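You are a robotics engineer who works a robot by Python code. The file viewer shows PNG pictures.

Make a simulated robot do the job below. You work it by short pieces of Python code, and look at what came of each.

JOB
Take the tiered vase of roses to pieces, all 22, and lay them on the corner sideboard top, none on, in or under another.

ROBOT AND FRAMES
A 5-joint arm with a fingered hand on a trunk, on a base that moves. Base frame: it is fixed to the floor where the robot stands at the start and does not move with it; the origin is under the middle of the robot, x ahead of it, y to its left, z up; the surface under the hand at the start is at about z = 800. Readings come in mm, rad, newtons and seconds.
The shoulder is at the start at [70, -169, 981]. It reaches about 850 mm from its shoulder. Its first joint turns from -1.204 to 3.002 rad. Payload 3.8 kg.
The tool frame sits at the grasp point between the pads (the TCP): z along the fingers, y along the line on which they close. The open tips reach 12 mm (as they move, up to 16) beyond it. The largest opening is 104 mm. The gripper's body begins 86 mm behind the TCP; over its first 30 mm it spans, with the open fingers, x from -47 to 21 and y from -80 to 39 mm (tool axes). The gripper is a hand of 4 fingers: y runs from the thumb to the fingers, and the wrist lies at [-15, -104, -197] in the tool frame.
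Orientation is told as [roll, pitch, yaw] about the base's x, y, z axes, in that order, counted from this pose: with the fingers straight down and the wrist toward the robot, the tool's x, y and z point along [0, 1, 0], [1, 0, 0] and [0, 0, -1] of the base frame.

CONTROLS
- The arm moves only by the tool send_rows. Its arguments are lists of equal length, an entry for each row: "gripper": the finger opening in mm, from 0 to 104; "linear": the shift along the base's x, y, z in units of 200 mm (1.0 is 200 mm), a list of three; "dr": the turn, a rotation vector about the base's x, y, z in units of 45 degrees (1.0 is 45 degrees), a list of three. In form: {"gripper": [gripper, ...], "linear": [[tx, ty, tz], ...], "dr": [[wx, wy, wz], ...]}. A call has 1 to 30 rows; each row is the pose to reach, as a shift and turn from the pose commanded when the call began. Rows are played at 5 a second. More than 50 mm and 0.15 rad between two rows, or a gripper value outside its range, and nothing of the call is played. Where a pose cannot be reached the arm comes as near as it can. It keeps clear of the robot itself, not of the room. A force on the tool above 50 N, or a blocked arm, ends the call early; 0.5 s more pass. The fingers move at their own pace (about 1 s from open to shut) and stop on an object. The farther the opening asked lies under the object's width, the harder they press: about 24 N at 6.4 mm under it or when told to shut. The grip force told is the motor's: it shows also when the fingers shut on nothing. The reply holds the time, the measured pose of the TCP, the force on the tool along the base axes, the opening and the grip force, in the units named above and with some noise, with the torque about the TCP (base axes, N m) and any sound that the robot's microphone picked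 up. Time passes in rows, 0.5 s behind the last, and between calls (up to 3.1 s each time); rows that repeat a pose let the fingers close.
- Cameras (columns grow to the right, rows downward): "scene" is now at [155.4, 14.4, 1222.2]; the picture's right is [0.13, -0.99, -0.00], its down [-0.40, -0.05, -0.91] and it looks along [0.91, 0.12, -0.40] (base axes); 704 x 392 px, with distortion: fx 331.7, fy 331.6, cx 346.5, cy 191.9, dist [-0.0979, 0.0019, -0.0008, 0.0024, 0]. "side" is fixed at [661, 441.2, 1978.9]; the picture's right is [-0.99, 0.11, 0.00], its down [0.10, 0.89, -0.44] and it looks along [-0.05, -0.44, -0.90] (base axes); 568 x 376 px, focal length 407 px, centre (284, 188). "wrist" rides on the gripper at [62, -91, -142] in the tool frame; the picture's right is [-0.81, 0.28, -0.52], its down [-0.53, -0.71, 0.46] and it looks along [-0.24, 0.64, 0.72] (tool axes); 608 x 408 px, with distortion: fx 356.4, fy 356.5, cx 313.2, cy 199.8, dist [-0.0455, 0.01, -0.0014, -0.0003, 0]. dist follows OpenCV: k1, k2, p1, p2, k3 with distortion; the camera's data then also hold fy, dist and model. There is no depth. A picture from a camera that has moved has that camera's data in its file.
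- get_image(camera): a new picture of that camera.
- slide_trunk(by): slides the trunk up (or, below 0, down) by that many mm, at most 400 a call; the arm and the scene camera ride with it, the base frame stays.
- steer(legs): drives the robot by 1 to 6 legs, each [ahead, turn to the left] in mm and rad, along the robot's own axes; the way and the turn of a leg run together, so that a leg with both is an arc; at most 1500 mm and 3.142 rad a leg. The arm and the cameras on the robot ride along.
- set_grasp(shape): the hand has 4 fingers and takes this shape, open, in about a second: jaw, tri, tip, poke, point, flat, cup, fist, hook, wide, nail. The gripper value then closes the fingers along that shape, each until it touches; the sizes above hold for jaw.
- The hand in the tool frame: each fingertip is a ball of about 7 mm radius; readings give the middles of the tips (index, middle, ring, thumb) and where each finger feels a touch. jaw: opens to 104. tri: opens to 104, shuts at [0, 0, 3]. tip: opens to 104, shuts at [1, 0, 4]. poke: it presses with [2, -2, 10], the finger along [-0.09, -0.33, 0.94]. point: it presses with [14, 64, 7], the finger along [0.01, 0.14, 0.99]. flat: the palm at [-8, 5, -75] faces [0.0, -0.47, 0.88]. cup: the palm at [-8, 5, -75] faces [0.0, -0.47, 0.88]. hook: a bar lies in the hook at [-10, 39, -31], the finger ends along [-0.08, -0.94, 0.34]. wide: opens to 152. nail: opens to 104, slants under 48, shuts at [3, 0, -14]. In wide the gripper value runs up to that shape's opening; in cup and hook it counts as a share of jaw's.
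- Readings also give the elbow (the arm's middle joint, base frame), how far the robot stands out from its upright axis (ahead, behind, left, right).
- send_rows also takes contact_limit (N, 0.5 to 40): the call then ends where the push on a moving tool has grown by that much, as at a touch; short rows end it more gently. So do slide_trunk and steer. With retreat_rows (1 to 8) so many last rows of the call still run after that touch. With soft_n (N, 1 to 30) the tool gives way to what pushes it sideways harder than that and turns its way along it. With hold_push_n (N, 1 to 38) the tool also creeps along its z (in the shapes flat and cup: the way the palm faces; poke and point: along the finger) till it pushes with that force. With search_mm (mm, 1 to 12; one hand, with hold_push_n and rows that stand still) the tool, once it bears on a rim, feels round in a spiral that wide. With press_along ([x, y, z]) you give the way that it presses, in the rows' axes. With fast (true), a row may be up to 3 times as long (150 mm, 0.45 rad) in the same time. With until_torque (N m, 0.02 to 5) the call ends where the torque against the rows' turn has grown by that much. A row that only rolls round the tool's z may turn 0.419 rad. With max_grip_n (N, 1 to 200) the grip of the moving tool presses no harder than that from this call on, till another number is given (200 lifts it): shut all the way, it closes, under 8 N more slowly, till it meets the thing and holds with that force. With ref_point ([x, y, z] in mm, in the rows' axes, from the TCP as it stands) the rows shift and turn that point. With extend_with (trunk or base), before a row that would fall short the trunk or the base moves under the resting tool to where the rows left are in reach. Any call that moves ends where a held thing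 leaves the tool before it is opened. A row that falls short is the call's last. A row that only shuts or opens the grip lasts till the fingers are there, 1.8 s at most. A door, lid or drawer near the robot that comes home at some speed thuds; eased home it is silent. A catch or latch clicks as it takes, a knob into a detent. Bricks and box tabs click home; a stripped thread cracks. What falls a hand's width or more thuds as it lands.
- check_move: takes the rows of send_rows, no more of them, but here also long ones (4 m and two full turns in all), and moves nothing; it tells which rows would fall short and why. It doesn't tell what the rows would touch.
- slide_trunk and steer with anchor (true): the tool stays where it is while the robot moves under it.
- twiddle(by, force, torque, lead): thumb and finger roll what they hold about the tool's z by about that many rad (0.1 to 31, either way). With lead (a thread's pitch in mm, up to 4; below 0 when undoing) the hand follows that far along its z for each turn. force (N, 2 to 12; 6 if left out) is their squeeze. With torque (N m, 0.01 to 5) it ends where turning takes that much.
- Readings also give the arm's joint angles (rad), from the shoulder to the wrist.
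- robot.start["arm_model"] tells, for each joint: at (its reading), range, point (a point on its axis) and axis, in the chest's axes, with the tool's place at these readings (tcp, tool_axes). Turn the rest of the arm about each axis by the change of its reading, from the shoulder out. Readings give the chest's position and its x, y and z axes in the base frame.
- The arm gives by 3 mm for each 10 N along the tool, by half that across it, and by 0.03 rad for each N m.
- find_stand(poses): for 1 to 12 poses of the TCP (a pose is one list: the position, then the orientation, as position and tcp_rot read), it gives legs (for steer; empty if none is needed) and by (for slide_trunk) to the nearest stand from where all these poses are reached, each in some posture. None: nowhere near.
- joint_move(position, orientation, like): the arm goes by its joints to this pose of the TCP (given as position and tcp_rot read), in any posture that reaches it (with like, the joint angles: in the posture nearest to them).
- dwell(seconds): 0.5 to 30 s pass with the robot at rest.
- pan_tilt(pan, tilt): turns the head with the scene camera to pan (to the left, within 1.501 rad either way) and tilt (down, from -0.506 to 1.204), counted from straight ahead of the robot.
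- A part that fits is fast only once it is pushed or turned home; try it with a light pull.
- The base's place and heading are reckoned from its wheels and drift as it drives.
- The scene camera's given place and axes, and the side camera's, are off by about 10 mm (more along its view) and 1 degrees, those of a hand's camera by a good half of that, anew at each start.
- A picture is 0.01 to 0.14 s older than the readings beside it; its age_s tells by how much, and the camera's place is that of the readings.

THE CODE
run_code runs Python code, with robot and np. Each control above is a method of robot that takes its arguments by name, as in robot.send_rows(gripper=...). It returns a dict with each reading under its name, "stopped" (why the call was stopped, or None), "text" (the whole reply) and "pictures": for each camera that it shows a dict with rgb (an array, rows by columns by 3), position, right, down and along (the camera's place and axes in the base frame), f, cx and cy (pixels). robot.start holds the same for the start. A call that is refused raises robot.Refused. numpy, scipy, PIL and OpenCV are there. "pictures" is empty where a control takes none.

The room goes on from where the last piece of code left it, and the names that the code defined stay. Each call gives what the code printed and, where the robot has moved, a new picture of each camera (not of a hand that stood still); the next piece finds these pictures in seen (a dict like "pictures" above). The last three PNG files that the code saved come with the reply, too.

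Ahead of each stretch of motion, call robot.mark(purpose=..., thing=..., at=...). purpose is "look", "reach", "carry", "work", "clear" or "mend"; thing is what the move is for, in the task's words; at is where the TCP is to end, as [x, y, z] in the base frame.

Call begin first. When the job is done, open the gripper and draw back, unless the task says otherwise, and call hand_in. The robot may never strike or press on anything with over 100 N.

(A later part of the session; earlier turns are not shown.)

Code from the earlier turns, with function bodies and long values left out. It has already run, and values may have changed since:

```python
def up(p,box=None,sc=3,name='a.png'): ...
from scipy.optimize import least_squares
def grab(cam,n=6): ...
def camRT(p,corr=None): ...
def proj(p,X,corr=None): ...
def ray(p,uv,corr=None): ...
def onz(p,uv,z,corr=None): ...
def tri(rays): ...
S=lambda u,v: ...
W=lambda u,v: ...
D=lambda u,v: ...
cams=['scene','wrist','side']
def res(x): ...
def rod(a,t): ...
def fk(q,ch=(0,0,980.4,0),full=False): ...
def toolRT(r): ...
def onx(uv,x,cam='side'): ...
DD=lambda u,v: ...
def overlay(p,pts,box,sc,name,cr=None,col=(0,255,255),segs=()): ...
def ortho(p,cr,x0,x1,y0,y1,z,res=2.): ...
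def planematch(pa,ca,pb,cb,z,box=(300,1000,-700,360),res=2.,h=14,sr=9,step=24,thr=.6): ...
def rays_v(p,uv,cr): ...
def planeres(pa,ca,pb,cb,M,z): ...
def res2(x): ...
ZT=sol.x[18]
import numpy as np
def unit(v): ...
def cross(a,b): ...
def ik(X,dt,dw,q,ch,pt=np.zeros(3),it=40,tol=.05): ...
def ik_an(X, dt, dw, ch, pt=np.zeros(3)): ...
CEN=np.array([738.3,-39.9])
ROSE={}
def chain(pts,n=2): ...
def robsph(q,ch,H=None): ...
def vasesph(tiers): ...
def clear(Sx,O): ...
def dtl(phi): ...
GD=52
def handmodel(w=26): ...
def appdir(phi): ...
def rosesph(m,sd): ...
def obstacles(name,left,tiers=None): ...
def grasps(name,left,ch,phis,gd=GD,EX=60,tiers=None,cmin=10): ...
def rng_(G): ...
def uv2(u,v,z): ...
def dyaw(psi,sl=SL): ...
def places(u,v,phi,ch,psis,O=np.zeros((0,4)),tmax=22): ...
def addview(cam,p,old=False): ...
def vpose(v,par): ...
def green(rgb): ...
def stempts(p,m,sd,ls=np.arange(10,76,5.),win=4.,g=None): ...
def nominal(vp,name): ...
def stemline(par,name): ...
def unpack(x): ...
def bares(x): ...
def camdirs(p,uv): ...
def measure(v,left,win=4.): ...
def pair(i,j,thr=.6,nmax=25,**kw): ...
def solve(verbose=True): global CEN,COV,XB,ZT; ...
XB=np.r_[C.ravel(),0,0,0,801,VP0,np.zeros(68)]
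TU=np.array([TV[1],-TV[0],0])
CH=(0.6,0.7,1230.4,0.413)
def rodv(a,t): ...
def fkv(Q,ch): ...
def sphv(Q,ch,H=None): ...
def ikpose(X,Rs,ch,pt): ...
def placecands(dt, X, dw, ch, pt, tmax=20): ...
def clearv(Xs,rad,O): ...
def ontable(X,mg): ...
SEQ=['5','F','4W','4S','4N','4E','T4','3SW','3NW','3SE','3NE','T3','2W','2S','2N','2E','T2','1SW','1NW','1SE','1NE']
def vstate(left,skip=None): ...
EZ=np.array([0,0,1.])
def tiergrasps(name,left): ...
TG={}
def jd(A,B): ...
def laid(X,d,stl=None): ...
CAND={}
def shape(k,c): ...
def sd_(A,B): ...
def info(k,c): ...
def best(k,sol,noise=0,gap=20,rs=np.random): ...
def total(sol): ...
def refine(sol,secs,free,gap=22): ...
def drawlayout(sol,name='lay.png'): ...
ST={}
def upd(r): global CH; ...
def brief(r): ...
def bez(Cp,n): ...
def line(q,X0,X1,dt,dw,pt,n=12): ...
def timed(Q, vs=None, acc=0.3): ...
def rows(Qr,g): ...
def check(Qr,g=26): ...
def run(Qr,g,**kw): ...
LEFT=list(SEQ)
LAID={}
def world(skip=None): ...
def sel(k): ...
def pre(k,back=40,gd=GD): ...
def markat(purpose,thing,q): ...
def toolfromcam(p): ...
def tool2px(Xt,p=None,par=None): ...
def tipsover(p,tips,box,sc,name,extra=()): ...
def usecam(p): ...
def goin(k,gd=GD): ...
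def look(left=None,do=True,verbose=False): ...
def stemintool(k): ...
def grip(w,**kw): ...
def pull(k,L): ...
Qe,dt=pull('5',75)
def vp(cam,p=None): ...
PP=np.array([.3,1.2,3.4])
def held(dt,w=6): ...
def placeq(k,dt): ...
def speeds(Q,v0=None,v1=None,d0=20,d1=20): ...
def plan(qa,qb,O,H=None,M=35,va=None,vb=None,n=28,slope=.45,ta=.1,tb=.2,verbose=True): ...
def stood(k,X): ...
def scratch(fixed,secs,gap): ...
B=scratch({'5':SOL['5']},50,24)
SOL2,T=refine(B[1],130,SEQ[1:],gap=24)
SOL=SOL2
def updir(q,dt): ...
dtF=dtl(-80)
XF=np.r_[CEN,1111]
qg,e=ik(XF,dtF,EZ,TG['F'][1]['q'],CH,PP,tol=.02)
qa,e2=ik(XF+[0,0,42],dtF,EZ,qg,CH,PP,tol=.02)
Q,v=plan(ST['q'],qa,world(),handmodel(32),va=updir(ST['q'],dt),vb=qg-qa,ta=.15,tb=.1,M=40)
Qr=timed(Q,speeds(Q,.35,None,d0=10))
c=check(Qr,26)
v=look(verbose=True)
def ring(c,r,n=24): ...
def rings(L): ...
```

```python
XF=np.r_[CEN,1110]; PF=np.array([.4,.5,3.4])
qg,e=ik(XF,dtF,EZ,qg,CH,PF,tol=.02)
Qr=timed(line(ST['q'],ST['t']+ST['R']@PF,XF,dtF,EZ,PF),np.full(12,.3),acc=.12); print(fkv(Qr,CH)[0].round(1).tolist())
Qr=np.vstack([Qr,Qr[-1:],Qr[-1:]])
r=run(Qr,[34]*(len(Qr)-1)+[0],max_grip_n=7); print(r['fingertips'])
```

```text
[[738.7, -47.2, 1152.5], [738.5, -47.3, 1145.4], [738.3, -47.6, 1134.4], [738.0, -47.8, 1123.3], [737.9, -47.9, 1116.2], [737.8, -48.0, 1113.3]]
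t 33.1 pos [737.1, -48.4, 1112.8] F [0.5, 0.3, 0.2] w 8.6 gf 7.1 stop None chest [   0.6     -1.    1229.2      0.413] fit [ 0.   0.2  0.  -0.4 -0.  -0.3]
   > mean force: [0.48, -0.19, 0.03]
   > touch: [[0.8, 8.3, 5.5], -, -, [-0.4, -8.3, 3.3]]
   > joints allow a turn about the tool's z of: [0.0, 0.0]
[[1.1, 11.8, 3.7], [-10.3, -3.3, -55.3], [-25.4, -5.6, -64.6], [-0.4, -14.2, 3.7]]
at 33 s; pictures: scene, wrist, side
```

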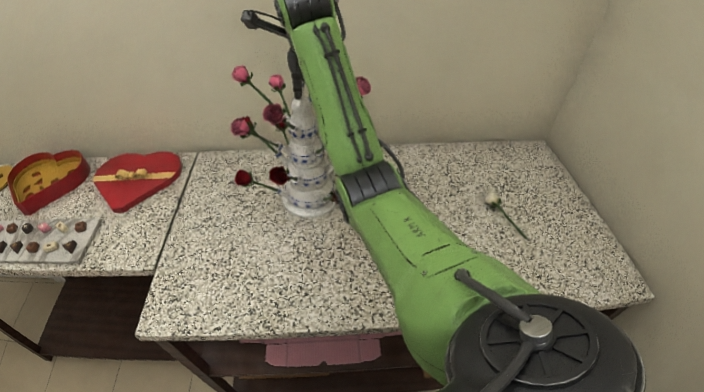

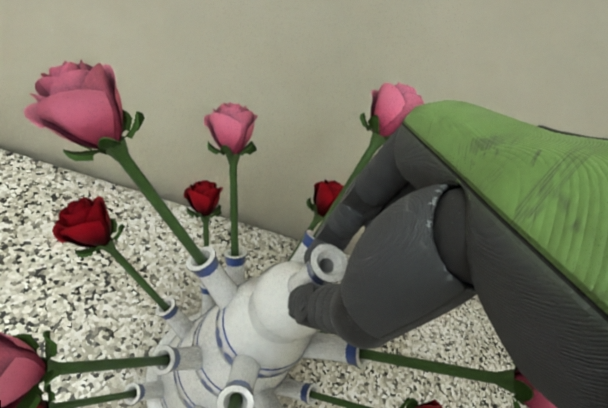

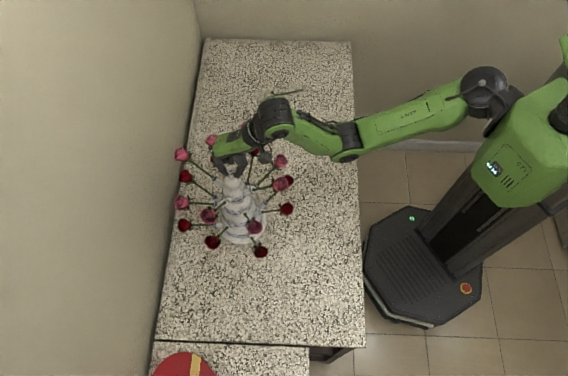

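```python
usecam(seen['wrist']); print(ST['t']+ST['R']@np.array([.3,-1.2,3.7]),CEN)
vv=dict(cam='wrist',p=seen['wrist'],old=False); print(measure(vv,[k for k in LEFT if k in ROSE],4))
vv=dict(cam='scene',p=seen['scene'],old=False); print(measure(vv,[k for k in LEFT if k in ROSE],4))
overlay(vp('wrist'),[np.r_[CEN,1127.7]],(150,220,400,408),4,'w.png',segs=rings([(np.r_[CEN,1127.7],9.5),(np.r_[CEN,1020],32)])+[(ROSE[k][0],ROSE[k][0]+ROSE[k][1]*80) for k in LEFT if k[0] in '34'])
```

```text
[ 736.2546  -47.2533 1109.3316] [738.6066 -47.2197]
{'4S': (14, -0.4), '4N': (14, -1.0), '4E': (6, -0.3), '3NW': (14, -0.7), '3NE': (14, 1.0), '2N': (14, 1.8), '1NE': (5, 2.2)}
{'4N': (11, -1.5), '3SW': (3, 0.2), '3NW': (4, -2.5), '3NE': (8, -0.7), '2N': (7, 0.3), '1NW': (14, -0.0), '1NE': (6, -0.0)}
at 33 s; pictures: w.png
```

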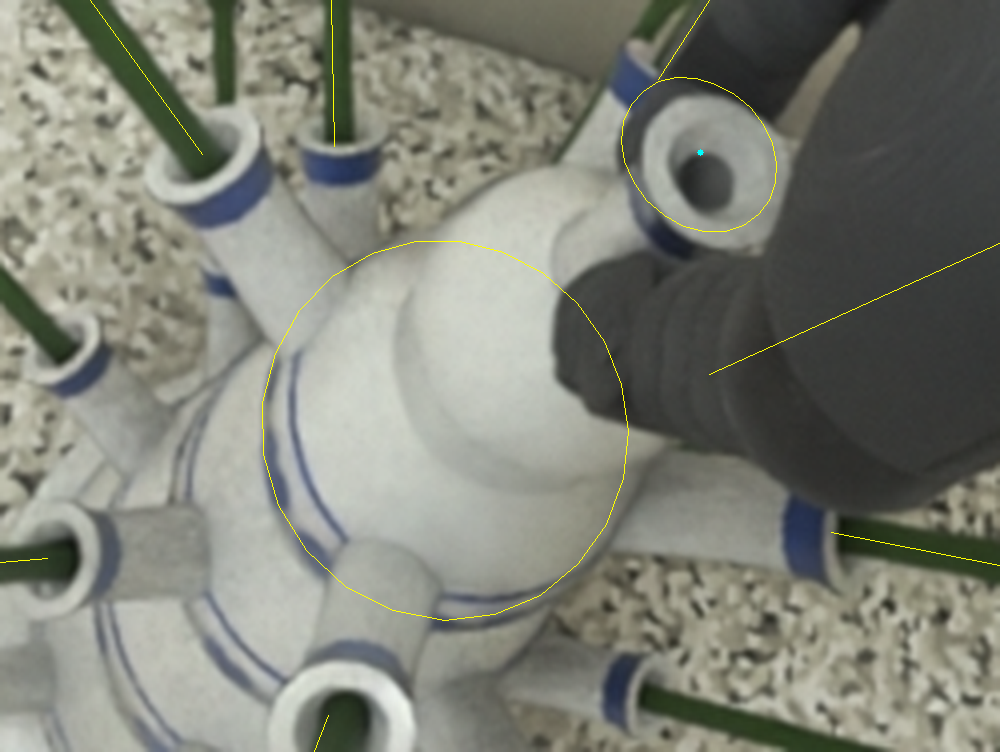

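```python
PF=np.array([.3,-1.2,3.7]); X0_=ST['t']+ST['R']@PF; dtF=ST['R'].T@EZ
Q1=line(ST['q'],X0_,np.r_[CEN,X0_[2]+2.5],dtF,EZ,PF,4); Q2=line(Q1[-1],np.r_[CEN,X0_[2]+2.5],np.r_[CEN,X0_[2]+40],dtF,EZ,PF,12)
Qe=np.vstack([Q1,Q2[1:]]); Qr=timed(Qe,np.linspace(.06,.25,len(Qe)),acc=.08); print(fkv(Qr,CH)[0].round(1).tolist(),Qr[-1])
markat('carry','top piece of the vase',CAND['F']['Q'][SOL['F']])
r=run(Qr,0); print(r['fingertips'])
```

```text
[[738.6, -48.5, 1114.5], [739.4, -48.5, 1118.4], [739.4, -48.5, 1123.5], [739.4, -48.5, 1129.6], [739.4, -48.5, 1136.8], [739.4, -48.5, 1144.8], [739.4, -48.5, 1150.5], [739.4, -48.5, 1152.9]] [ 1.1327  0.345   1.4361 -1.9374  0.514 ]
t 35.2 pos [739.1, -47.3, 1152.9] F [-0.4, -0.7, -1.4] w 8.6 gf 7.3 stop None chest [   0.6     -0.9   1229.2      0.413] fit [ 0.   0.2  0.1 -0.5  0.  -0.4]
   > touch: [[1.3, 6.9, 3.1], -, -, [-0.3, -7.7, 2.8]]
   > joints allow a turn about the tool's z of: [0.0, 0.0]
[[1.0, 11.6, 3.9], [-8.3, -2.9, -57.6], [-24.8, -5.4, -66.0], [-0.4, -14.2, 3.7]]
at 35 s; pictures: scene, wrist, side
```

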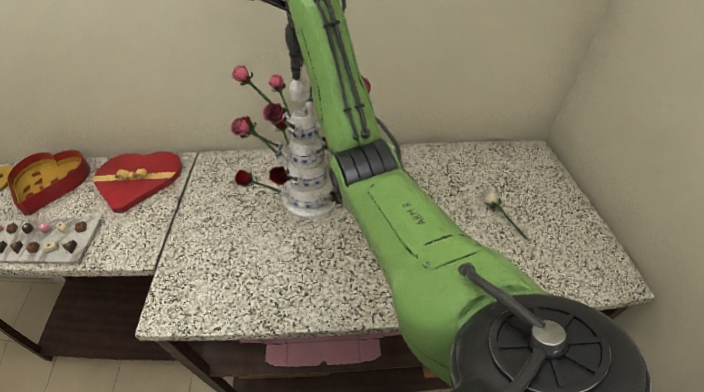

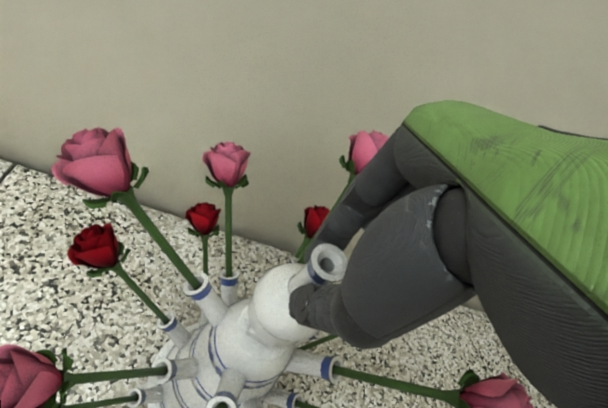

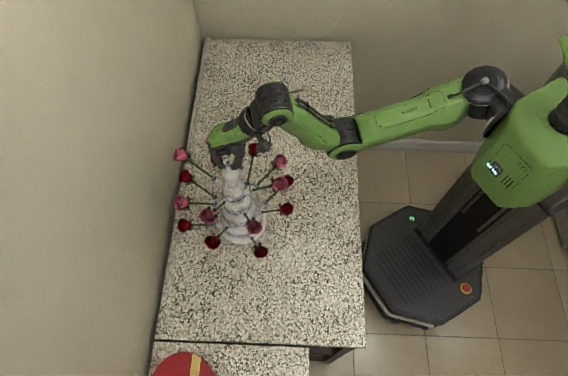

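```python
usecam(seen['wrist'])
for c in cams:
    vv=dict(cam=c,p=seen[c],old=c=='side'); print(c,measure(vv,[k for k in LEFT if k in ROSE],4))
pts=[np.r_[CEN,z] for z in range(1030,1171,10)]
sc_=grab('scene',3)
overlay(vp('scene',sc_),pts,(265,55,335,145),11,'s.png'); overlay(vp('wrist'),pts,(170,220,380,408),5,'w.png'); overlay(vp('side'),pts,(205,145,265,215),12,'d.png')
```

```text
scene {'4W': (3, 0.3), '4N': (11, -1.4), '3SW': (5, 0.6), '3NW': (5, -0.9), '3NE': (9, -0.7), '2N': (10, 0.6), '1NW': (14, 0.2), '1NE': (5, -0.1)}
wrist {'4S': (10, -1.6), '4N': (14, -1.8), '4E': (3, -4.5), '3NW': (14, -0.0), '3NE': (14, -1.4), '2N': (14, 0.2), '1SE': (10, -1.1), '1NE': (8, -0.6)}
side {'4W': (11, -0.9), '4E': (14, -1.3), '3SW': (10, -0.5), '3NE': (10, 0.2), '2S': (4, -0.1), '2E': (8, -0.1), '1NE': (4, -0.1)}
at 35 s; pictures: s.png, w.png, d.png
```

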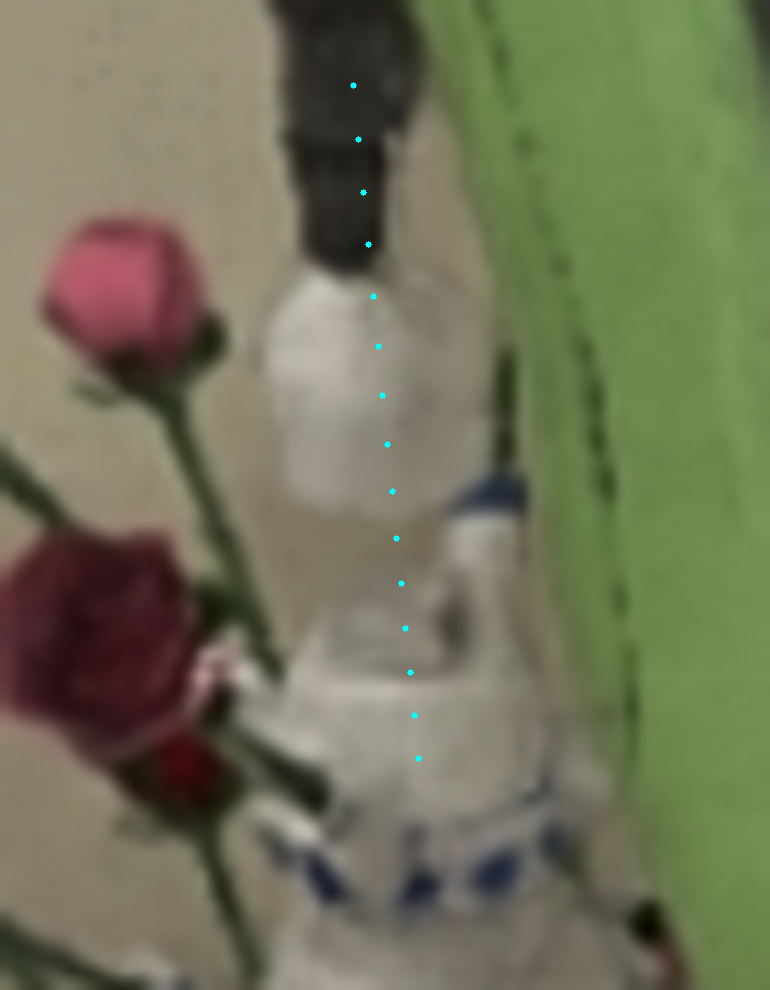

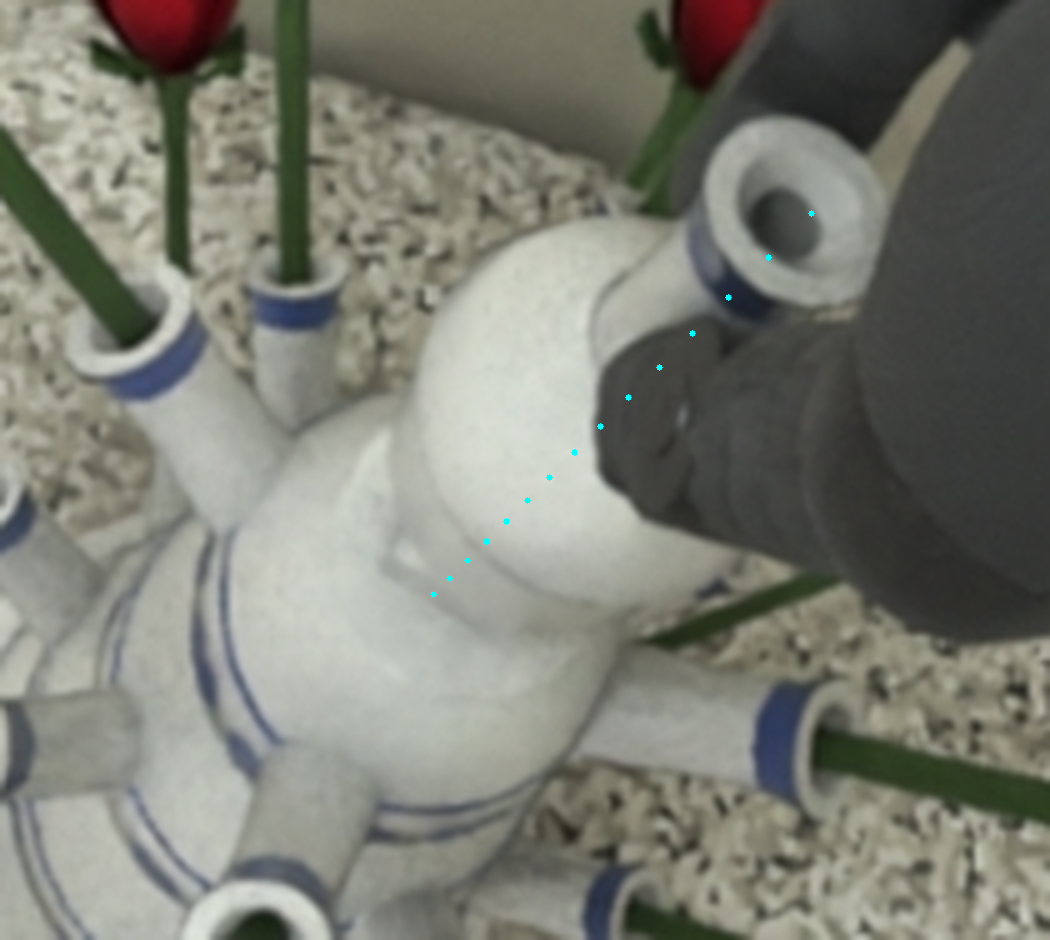

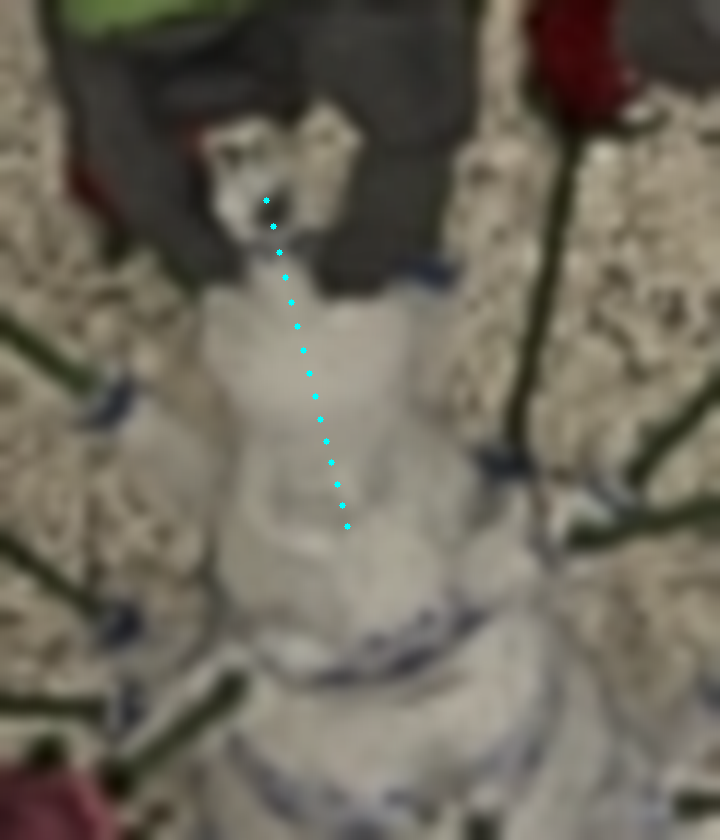

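```python
LEFT.remove('F')
Xpl=CAND['F']['X'][SOL['F']].copy(); Xpl[2]=ZT+70
q,e=ik(Xpl,dtF,EZ,CAND['F']['Q'][SOL['F']],CH,PF,tol=.02); qd,e2=ik(Xpl-[0,0,24],dtF,EZ,q,CH,PF,tol=.02); print(e,e2,q,qd)
Hh=np.vstack([handmodel(12),[np.r_[PF-dtF*l,r_] for l,r_ in ((28,21),(44,21),(-12,10))]])
Q,v=plan(ST['q'],q,world(),Hh,va=Qe[-1]-Qe[-2],vb=qd-q,M=40,ta=.05,tb=.12)
Qr=timed(Q,speeds(Q,None,.3,d1=5)*.9); print(len(Qr)); t_,R_,_=fkv(Qr,CH); print(t_.round(0).tolist(),np.degrees(np.arccos((R_@dtF)[:,2])).round(0))
c=check(np.vstack([Qr,qd]),0); print(c)
assert v<6 and 'every row' in c
r=run(Qr,0); print(fk(q,CH)[0])
```

```text
0.00012934514768547418 0.002592555376671146 [ 0.9268  0.6877  0.517  -1.006   0.943 ] [ 0.9666  0.6756  0.3659 -0.8691  0.8912]
plan: viol 2.7 min clear [29.  5. 69.] len 1.67/1.36
18
[[741.0, -49.0, 1159.0], [747.0, -62.0, 1173.0], [758.0, -87.0, 1189.0], [770.0, -122.0, 1200.0], [782.0, -158.0, 1202.0], [791.0, -195.0, 1195.0], [799.0, -229.0, 1180.0], [804.0, -261.0, 1159.0], [808.0, -289.0, 1133.0], [809.0, -313.0, 1104.0], [808.0, -334.0, 1072.0], [806.0, -352.0, 1037.0], [804.0, -364.0, 1001.0], [801.0, -371.0, 964.0], [799.0, -372.0, 926.0], [801.0, -364.0, 895.0], [804.0, -354.0, 879.0], [806.0, -350.0, 874.0]] [0. 2. 5. 7. 9. 9. 9. 8. 6. 5. 4. 3. 2. 1. 1. 1. 0. 0.]
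every row is in reach
fingertips at the last pose, as now bent (base frame): [[814.0, -360.0, 846.0], [789.0, -361.0, 905.0], [774.0, -370.0, 911.0], [797.0, -340.0, 847.0]]
t 39.1 pos [805.9, -352.5, 873.9] F [-0.1, -0.5, 0.3] w 8.3 gf 6.7 stop None chest [   0.7     -1.2   1229.2      0.413] fit [ 0.  0. -0. -0.  0. -0.]
   > touch: [[1.4, 7.9, 3.5], -, -, [0.5, -7.7, 3.1]]
   > joints allow a turn about the tool's z of: [0.0, 0.0]
[ 806.0209 -350.1063  874.3037]
at 39 s; pictures: scene, wrist, side
```

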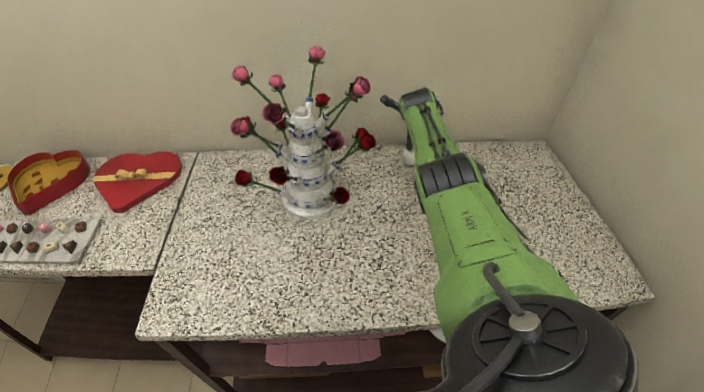

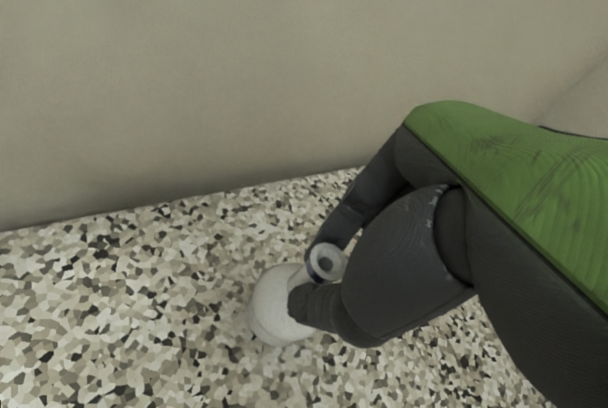

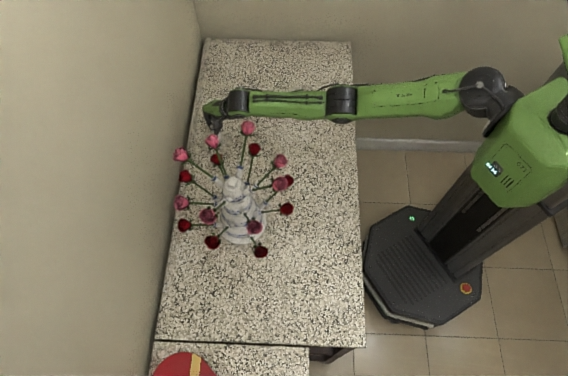

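```python
usecam(seen['wrist']); POST={c:seen[c] for c in cams}
def lower(dt,pt,L,step=2.,lim=1.5,**kw):
    t,R=fk(ST['q'],CH); X=t+R@pt; n=int(np.ceil(L/step))
    Q=line(ST['q'],X,X-[0,0,L],dt,EZ,pt,n+1)[1:]
    r=robot.send_rows(**rows(Q,0),contact_limit=lim,**kw); upd(r); brief(r); print('pinch height',(ST['t']+ST['R']@pt)[2]-ZT); return r
r=lower(dtF,PF,24)
```

```text
t 41.7 pos [805.9, -351.6, 856.3] F [0.8, -0.4, -0.2] w 8.1 gf 7.1 stop stopped in row 10: the force on the tool changed by as much as was asked; the commanded pose now lies on the row's line, as far along as the tool got chest [   0.5     -1.1   1229.2      0.413] fit [ 0. -0. -0. -0.  0. -0.]
   > touch: [[1.0, 7.2, 4.3], -, -, [-0.8, -7.5, 2.9]]
   > joints allow a turn about the tool's z of: [0.0, 0.0]
   > stopped in row 10: the force on the tool changed by as much as was asked; the commanded pose now lies on the row's line, as far along as the tool got
pinch height 52.002306525900735
at 42 s; pictures: scene, wrist, side
```

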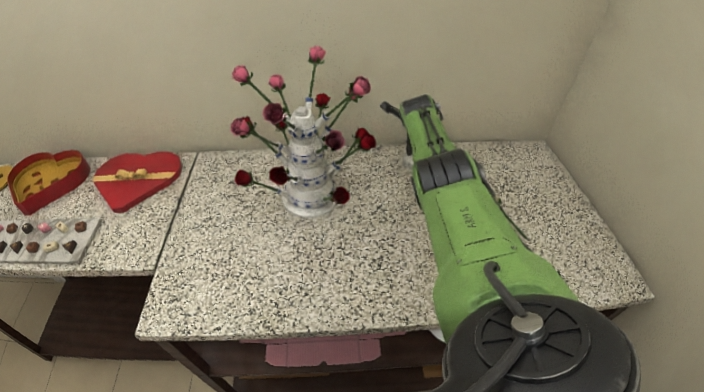

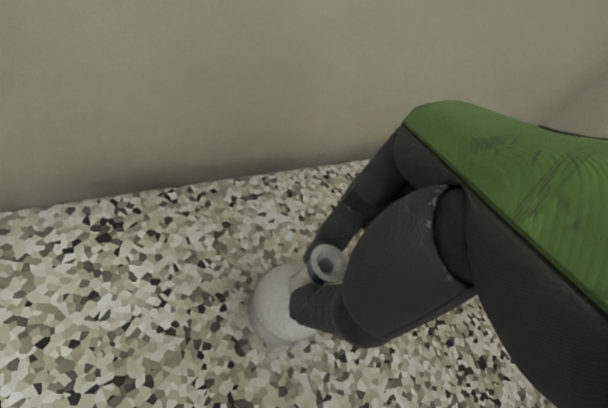

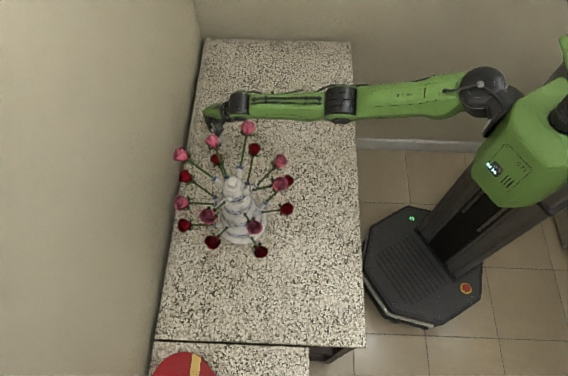

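```python
markat('clear','top piece of the vase',ST['q'])
LAID['F']=stood('F',ST['t']+ST['R']@PF)
r=grip(34)
ROSE0=dict(ROSE); CEN0=CEN.copy()
src='''
TOFF={t:np.zeros(3) for t in (1,2,3,4)}; RDEV={k:np.zeros(4) for k in ROSE0}
def roseat(k,to,dv):
    m,sd=ROSE0[k]; Rz=rod([0,0,1],to[2]); c=np.r_[CEN0,0]; m=Rz@(m-c)+c+np.r_[to[:2],0]; sd=Rz@sd
    e2=unit(cross(EZ,sd)); e1=cross(e2,sd); a=m+e1*dv[0]+e2*dv[1]; b=m+sd*80+e1*dv[2]+e2*dv[3]
    return a,unit(b-a)
def refit(pics,win=5,verbose=True):
    left=[k for k in LEFT if k in ROSE]; par=unpack(XB)
    for it in range(2):
        ob=[]; PV=[]
        for i,(cam,p) in enumerate(pics):
            p=vp(cam,p); PV.append(p); g=green(p['rgb'])
            for k in left:
                m,sd=ROSE[k]; o=stempts(p,m,sd,g=g,win=win if it==0 else 3)
                if len(o)<4: continue
                e=np.array([x[3] for x in o]); o=[x for x,b in zip(o,np.abs(e-np.median(e))<1.4) if b]
                if len(o)<4: continue
                dist=np.linalg.norm(m+sd*45-p['position']); d=camdirs(p,[x[1] for x in o])@camRT(p)[0]
                ob.append((i,k,d,dist,np.hypot(.15,dist*.0008)*np.sqrt(len(o)/2.5)))
        def f(x):
            to=dict(zip((1,2,3,4),x[:12].reshape(4,3))); dv=dict(zip(left,x[12:12+4*len(left)].reshape(-1,4))); pe=x[12+4*len(left):].reshape(-1,3)
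            r=[(to[1]-TOFF[1])/[.4,.4,.004]]+[((to[t]-to[t-1])-(TOFF[t]-TOFF[t-1]))/[1.2,1.2,.02] for t in (2,3,4)]+[dv[k]/[.3,.3,.6,1.] for k in left]+[pe.ravel()/.5]
            for i,k,d,dist,sg in ob:
                a,sd=roseat(k,to[int(k[0])],dv[k]); nn=unit(cross(sd,a-PV[i]['position']-pe[i])); r.append(d@nn*dist/sg)
            return np.concatenate(r)
        so=least_squares(f,np.r_[np.ravel([TOFF[t] for t in (1,2,3,4)]),np.ravel([RDEV[k] for k in left]),np.zeros(3*len(pics))],loss='soft_l1',x_scale='jac',max_nfev=10)
        x=so.x; to=dict(zip((1,2,3,4),x[:12].reshape(4,3)))
        for k,dv in zip(left,x[12:12+4*len(left)].reshape(-1,4)): RDEV[k]=dv; ROSE[k]=roseat(k,to[int(k[0])],dv)
    TOFF.update(to); pe=x[12+4*len(left):].reshape(-1,3)
    if verbose:
        print('tiers',{t:(to[t]*[1,1,57.3]).round(1).tolist() for t in to},'view err',pe.round(1).tolist(),'rms %.2f'%np.sqrt(np.mean(so.fun**2)))
        print('seen',[''.join(' '+o[1] for o in ob if o[0]==i) for i in range(len(pics))])
    return pe
'''
exec(src)
RECENT=[('scene',POST['scene']),('side',POST['side']),('scene',sc_)]
refit(RECENT)
up(POST['scene'],(265,75,345,165),10,'s.png'); up(POST['side'],(205,160,265,215),12,'d.png')
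```

```text
t 43.4 pos [805.6, -351.8, 856.1] F [0.5, 0.5, -0.1] w 33.3 gf 0.0 stop None chest [   0.5     -1.1   1229.2      0.413] fit [-0.1  0.   0.   0.  -0.   0. ]
   > mean force: [-0.04, 0.03, -0.08]
   > joints allow a turn about the tool's z of: [0.0, 0.0]
   tips [-0.2, 24.2, 4.0] [-0.1, -24.6, 3.1]
tiers {1: [0.0, -0.1, -0.0], 2: [0.2, -0.2, -0.1], 3: [-0.2, 0.2, 0.5], 4: [-0.3, 0.2, 1.0]} view err [[0.1, -0.0, 0.0], [-0.0, 0.1, -0.1], [-0.0, 0.0, 0.0]] rms 0.32
seen [' 4W 4S 4N 4E 3SW 3SE 3NE 2S 2N 1NW 1SE 1NE', ' 4W 4S 4E 3SW 3NE 2S 2E 1NE', ' 4W 4N 3SW 3NW 3NE 2N 1NW 1NE']
at 43 s; pictures: scene, wrist, side, s.png, d.png
```

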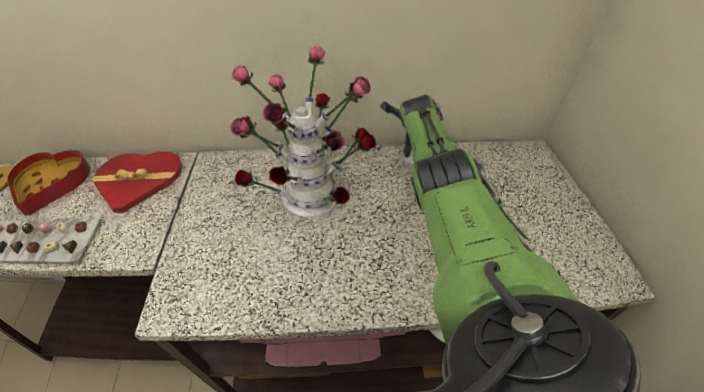

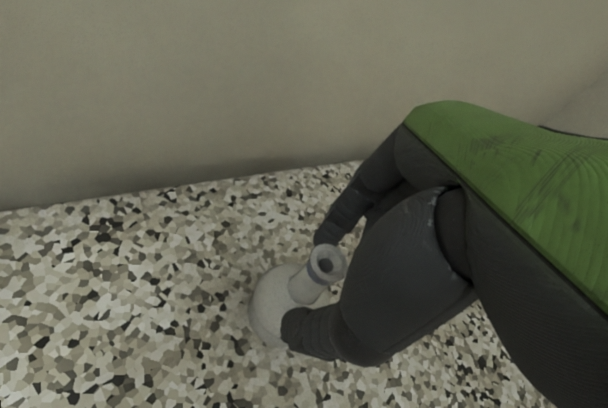

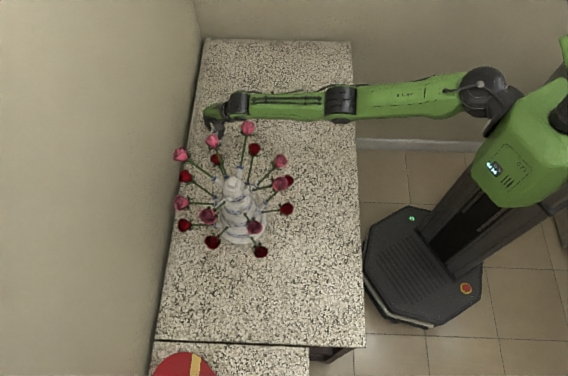

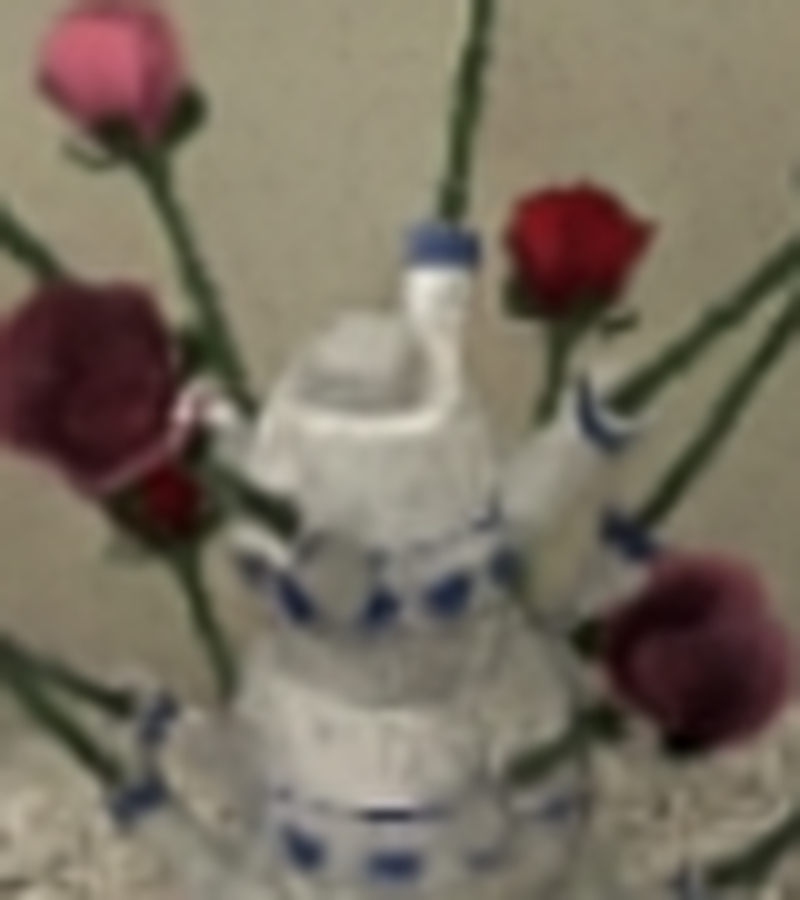

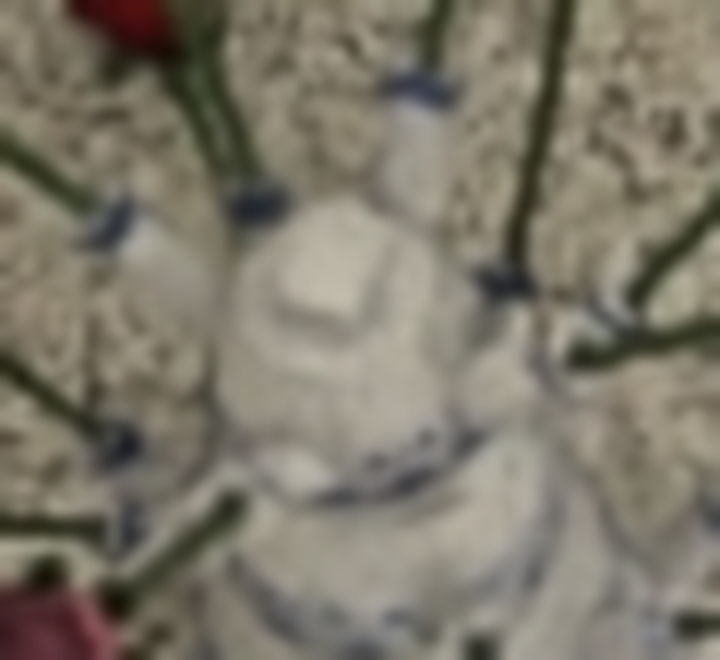

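```python
PP=np.array([.3,.6,3.4]); OPEN=20
src='''
def rname(k):
    if k in ROSE: return ('pink' if k[0] in '34' else 'red')+' rose of tier %s (%s)'%(k[0],{'W':'front left','S':'right','N':'left','E':'back right','SW':'front','NW':'left','SE':'right','NE':'back'}[k[1:]])
    return 'vase tier '+k[1]
def leave(L,dt,pt):
    t,R=fk(ST['q'],CH); X=t+R@pt; return line(ST['q'],X,X+[0,0,L],dt,R@dt,pt,8)
def verify(Qr,g,v,vmax=6):
    assert v<vmax,'clearance'
    c=check(Qr,g)
    if 'every row' not in c: print(c); raise RuntimeError('check')
def reach(k,dtprev,L=14,w0=OPEN,back=35,go=True):
    Q0_=leave(L,dtprev,PP); qa,qg=pre(k,back)
    Q,v=plan(Q0_[-1],qa,world(),handmodel(max(w0,OPEN)+2),va=Q0_[-1]-Q0_[-2],vb=qg-qa,ta=.1,tb=.08,M=38)
    Q=np.vstack([Q0_,Q[1:]]); Qr=timed(Q,speeds(Q,.35,None,d0=L)); print(len(Qr),fkv(Qr,CH)[0].round(0).astype(int).tolist()[::2])
    if not go: return Qr
    verify(Qr,OPEN,v); markat('reach',rname(k),qg)
    r=run(Qr,np.interp(np.arange(len(Qr)),[4,10],[w0,OPEN])); print('aim',fk(qa,CH)[0].round(1)); return r
'''
exec(src)
usecam(seen['wrist'])
r=reach('4W',dtF,L=34,w0=34)
```

```text
plan: viol 9.8 min clear [-9. 80. 63.] len 2.54/2.15
22 [[806, -353, 861], [806, -353, 884], [805, -356, 927], [805, -355, 1000], [817, -321, 1064], [820, -275, 1117], [808, -224, 1163], [776, -166, 1197], [718, -104, 1194], [659, -61, 1149], [634, -42, 1110]]
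Traceback (most recent call last):
  File "code46", line 23, in <module>
    r=reach('4W',dtF,L=34,w0=34)
AssertionError: clearance
at 43 s; pictures: none, as the robot has not moved
```

```python
def prof(Qr,H=None,O=None):
    Xs,rad=sphv(Qr,CH,H); c=clearv(Xs,rad,world() if O is None else O)
    print('obj',c[0].min(1).round(0).astype(int).tolist(),'sph',c[0].argmin(1).tolist()); print('table',c[1].min(1).round(0).astype(int).tolist()); print('wall',c[2].min(1).round(0).astype(int).tolist())
XFs=LAID['F'][0,:3].copy()
LAID['F']=np.array([np.r_[XFs[:2],ZT+z,r_] for z,r_ in ((10,22),(26,22),(48,10),(62,11))])
Qr=reach('4W',dtF,L=34,w0=34,go=False); prof(Qr,handmodel(34))
```

```text
plan: viol 9.9 min clear [16. 80. 63.] len 2.53/2.15
22 [[806, -353, 861], [806, -353, 884], [805, -357, 926], [807, -356, 998], [818, -321, 1063], [820, -274, 1116], [808, -222, 1162], [776, -164, 1196], [718, -103, 1193], [660, -60, 1149], [634, -42, 1110]]
obj [4, 4, 10, 21, 32, 47, 50, 43, 39, 38, 41, 38, 39, 42, 38, 38, 43, 41, 38, 28, 21, 18] sph [7, 7, 7, 7, 45, 45, 44, 44, 44, 45, 45, 43, 43, 13, 12, 11, 27, 25, 7, 7, 26, 27]
table [50, 59, 72, 88, 114, 149, 184, 217, 218, 213, 209, 204, 200, 196, 190, 184, 178, 173, 169, 162, 150, 145]
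wall [64, 64, 64, 65, 67, 71, 71, 67, 64, 64, 67, 75, 87, 105, 129, 162, 197, 230, 260, 280, 286, 285]
at 43 s; pictures: none, as the robot has not moved
```

```python
src_plan=src=None
_plan=plan
def plan(qa,qb,O,H=None,**kw):
    Q,v=_plan(qa,qb,O,H,**kw)
    Xs,rad=sphv(Q,CH,H); c=np.stack(clearv(Xs,rad,O),-1)
    mg=np.minimum(24,np.minimum(c[0]+.15*np.linalg.norm(Xs-Xs[0],axis=2)[...,None],c[-1]+.15*np.linalg.norm(Xs-Xs[-1],axis=2)[...,None]))
    v2=np.maximum(mg-c,0).max(); print('   hard viol %.1f'%v2); return Q,v2
r=reach('4W',dtF,L=34,w0=34)
```

```text
plan: viol 9.9 min clear [16. 80. 63.] len 2.53/2.15
   hard viol 0.0
22 [[806, -353, 861], [806, -353, 884], [805, -357, 926], [807, -356, 998], [818, -321, 1063], [820, -274, 1116], [808, -222, 1162], [776, -164, 1196], [718, -103, 1193], [660, -60, 1149], [634, -42, 1110]]
t 48.3 pos [635.6, -38.1, 1106.8] F [0.0, -0.1, -0.1] w 20.2 gf 0.0 stop None chest [   0.5     -1.1   1229.2      0.413] fit [ 0.2  0.1  0.2 -0.2  0.6  0.4]
   > joints allow a turn about the tool's z of: [0.175, -0.524]
aim [ 636.   -39.5 1107. ]
at 48 s; pictures: scene, wrist, side
```

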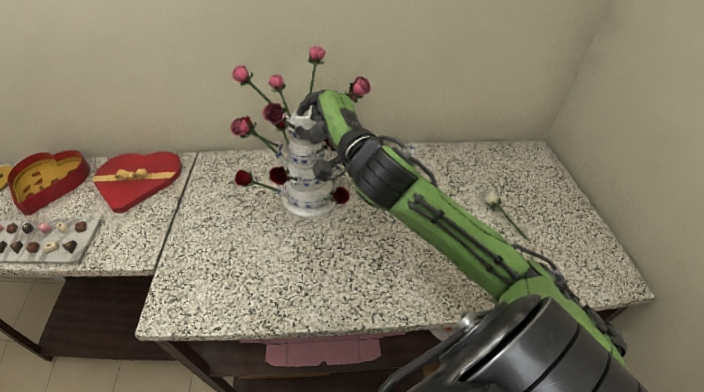

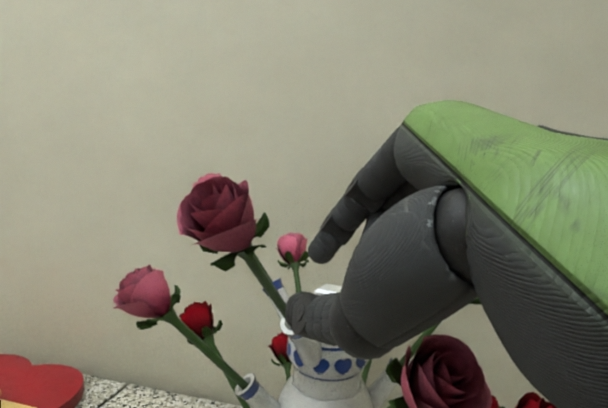

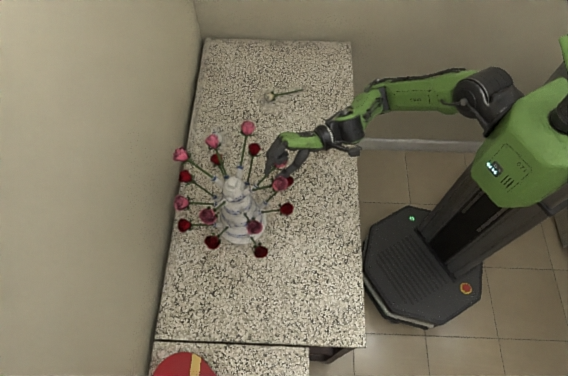

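```python
src='''
def wpic(): return robot.get_image(camera='wrist')['pictures']['wrist']
def grasp(k,p=None,gd=GD,auto=True):
    p=p or seen['wrist']; pe=refit(RECENT+[('wrist',p)]); usecam(p); ST['t']=ST['t']+pe[-1]
    Qr,qg=goin(k,gd); markat('reach',rname(k),qg); run(Qr,OPEN)
    p2=wpic(); ST['p2']=p2; pe=refit(RECENT+[('wrist',p),('wrist',p2)]); usecam(p2); ST['t']=ST['t']+pe[-1]
    off,l,d=stemintool(k); print('stem offset in tool',off,l,d)
    if np.linalg.norm(off)>3.5 or not auto: raise RuntimeError('look first')
    if np.linalg.norm(off)>.9:
        t,R=fk(ST['q'],CH); q,e=ik(t+R@(PP+off),d,R@d,ST['q'],CH,PP,tol=.02)
        q0=ST['q']; keep=ST['t'].copy(); ST['t']=t; r=run(np.array([q,q]),[OPEN-4,0],max_grip_n=5)
    else: r=grip(0,max_grip_n=5)
    return r
'''
exec(src)
r=grasp('4W')
```

```text
tiers {1: [0.1, -0.1, -0.1], 2: [0.5, -0.4, -0.2], 3: [0.2, -0.0, 0.4], 4: [-0.2, 0.2, 1.0]} view err [[0.1, -0.2, 0.2], [0.0, -0.0, -0.0], [0.1, -0.1, 0.1], [-0.5, 0.4, -0.7]] rms 0.48
seen [' 4S 4N 4E 3SW 3NW 3SE 3NE 2S 2N 1NW 1SE 1NE', ' 4W 4S 4E 3SW 3NE 2S 2E 1NE', ' 4W 4N 3SW 3NW 3NE 2N 1NW 1NE', ' 4W 3NW 3SE 3NE 2E']
t 49.9 pos [655.1, -11.6, 1096.4] F [0.1, 0.1, -0.5] w 20.2 gf 0.1 stop None chest [   0.5     -0.9   1229.2      0.413] fit [ 0.  -0.   0.  -0.   0.1  0.1]
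   > joints allow a turn about the tool's z of: [0.0, 0.0]
tiers {1: [0.1, -0.1, -0.1], 2: [0.5, -0.4, -0.1], 3: [0.4, -0.2, 0.4], 4: [-0.1, 0.0, 1.0]} view err [[0.2, -0.2, 0.2], [0.1, -0.1, 0.0], [0.1, -0.2, 0.1], [-0.4, 0.3, -0.6], [-0.0, 0.3, -0.1]] rms 0.50
seen [' 4W 4S 4N 4E 3SW 3NW 3SE 3NE 2S 2N 1NW 1SE 1NE', ' 4W 4S 4E 3SW 3NE 2S 2E 1NE', ' 4W 4N 3SW 3NW 3NE 2N 1NW 1NE', ' 4W 3NW 3SE 3NE 2E', ' 4N 3NW 3SE 2N 1NE']
stem offset in tool [ 0.25 -0.64  0.3 ] 50.9 [ 0.767 -0.    -0.642]
t 51.6 pos [654.8, -11.9, 1096.6] F [0.0, 0.0, 0.3] w 2.3 gf 5.0 stop None chest [   0.3     -1.    1229.2      0.413] fit [ 0.  -0.   0.  -0.   0.1  0.1]
   > mean force: [0.14, -0.01, 0.38]
   > touch: [[1.3, 1.3, 4.8], -, -, [0.8, -3.8, 4.2]]
   > joints allow a turn about the tool's z of: [0.0, 0.0]
   tips [1.4, 5.8, 3.9] [0.1, -8.8, 3.3]
at 52 s; pictures: scene, wrist, side
```

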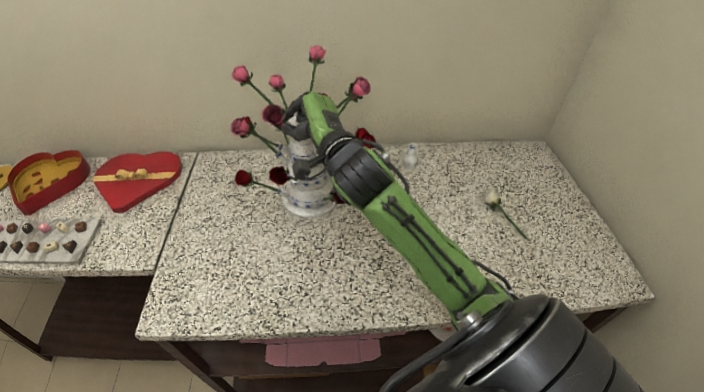

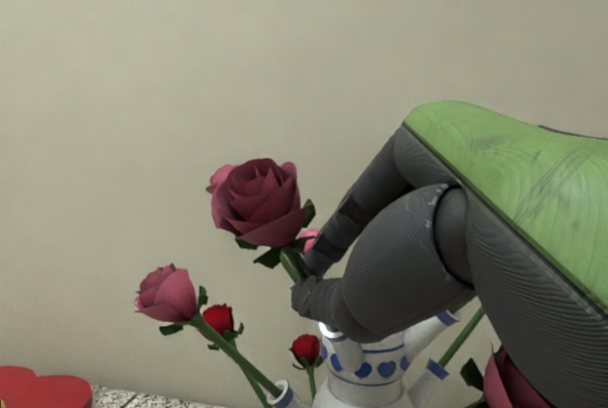

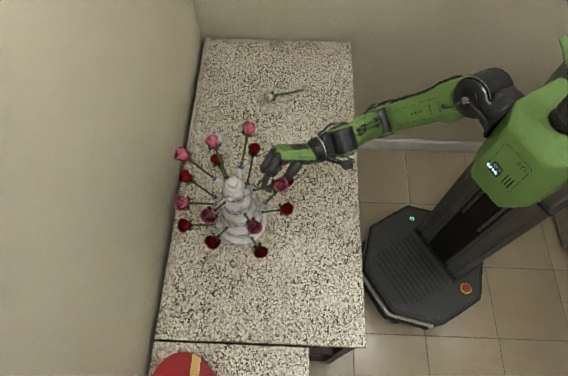

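```python
src='''
def pullpath(k,L=48):
    m,sd=ROSE[k]; t,R=fk(ST['q'],CH); X=t+R@PP; dt=R.T@sd; n=unit(EZ-sd*sd[2])*1.2
    Q1=line(ST['q'],X,X+sd*8+n,dt,sd,PP,4); Q2=line(Q1[-1],X+sd*8+n,X+sd*L+n,dt,sd,PP,12)
    return np.vstack([Q1,Q2[1:]]),dt
'''
exec(src)
usecam(seen['wrist']); Qe,dt=pullpath('4W',50)
Qr=timed(Qe,np.full(len(Qe),.22),acc=.1); print(len(Qr))
markat('carry',rname('4W'),CAND['4W']['Q'][SOL['4W']])
r=run(Qr,0)
p=wpic(); usecam(p); Xp=ST['t']+ST['R']@PP; d=ST['R']@dt
overlay(vp('wrist',p),[Xp+d*l for l in range(-100,61,20)],(180,130,460,408),3.5,'w.png')
p=robot.get_image(camera='side')['pictures']['side']; overlay(vp('side',p),[Xp+d*l for l in range(-100,61,20)],(220,140,320,220),9,'d.png')
```

```text
8
t 53.9 pos [624.9, 1.3, 1133.9] F [0.1, 0.1, -0.1] w 2.1 gf 2.8 stop None chest [   0.5     -1.    1229.2      0.413] fit [ 0.  -0.   0.  -0.   0.1  0.1]
   > touch: [[2.4, 0.8, 5.2], -, -, [2.1, -5.2, 3.7]]
   > joints allow a turn about the tool's z of: [0.0, 0.0]
at 54 s; pictures: scene, wrist, side, w.png, d.png
```

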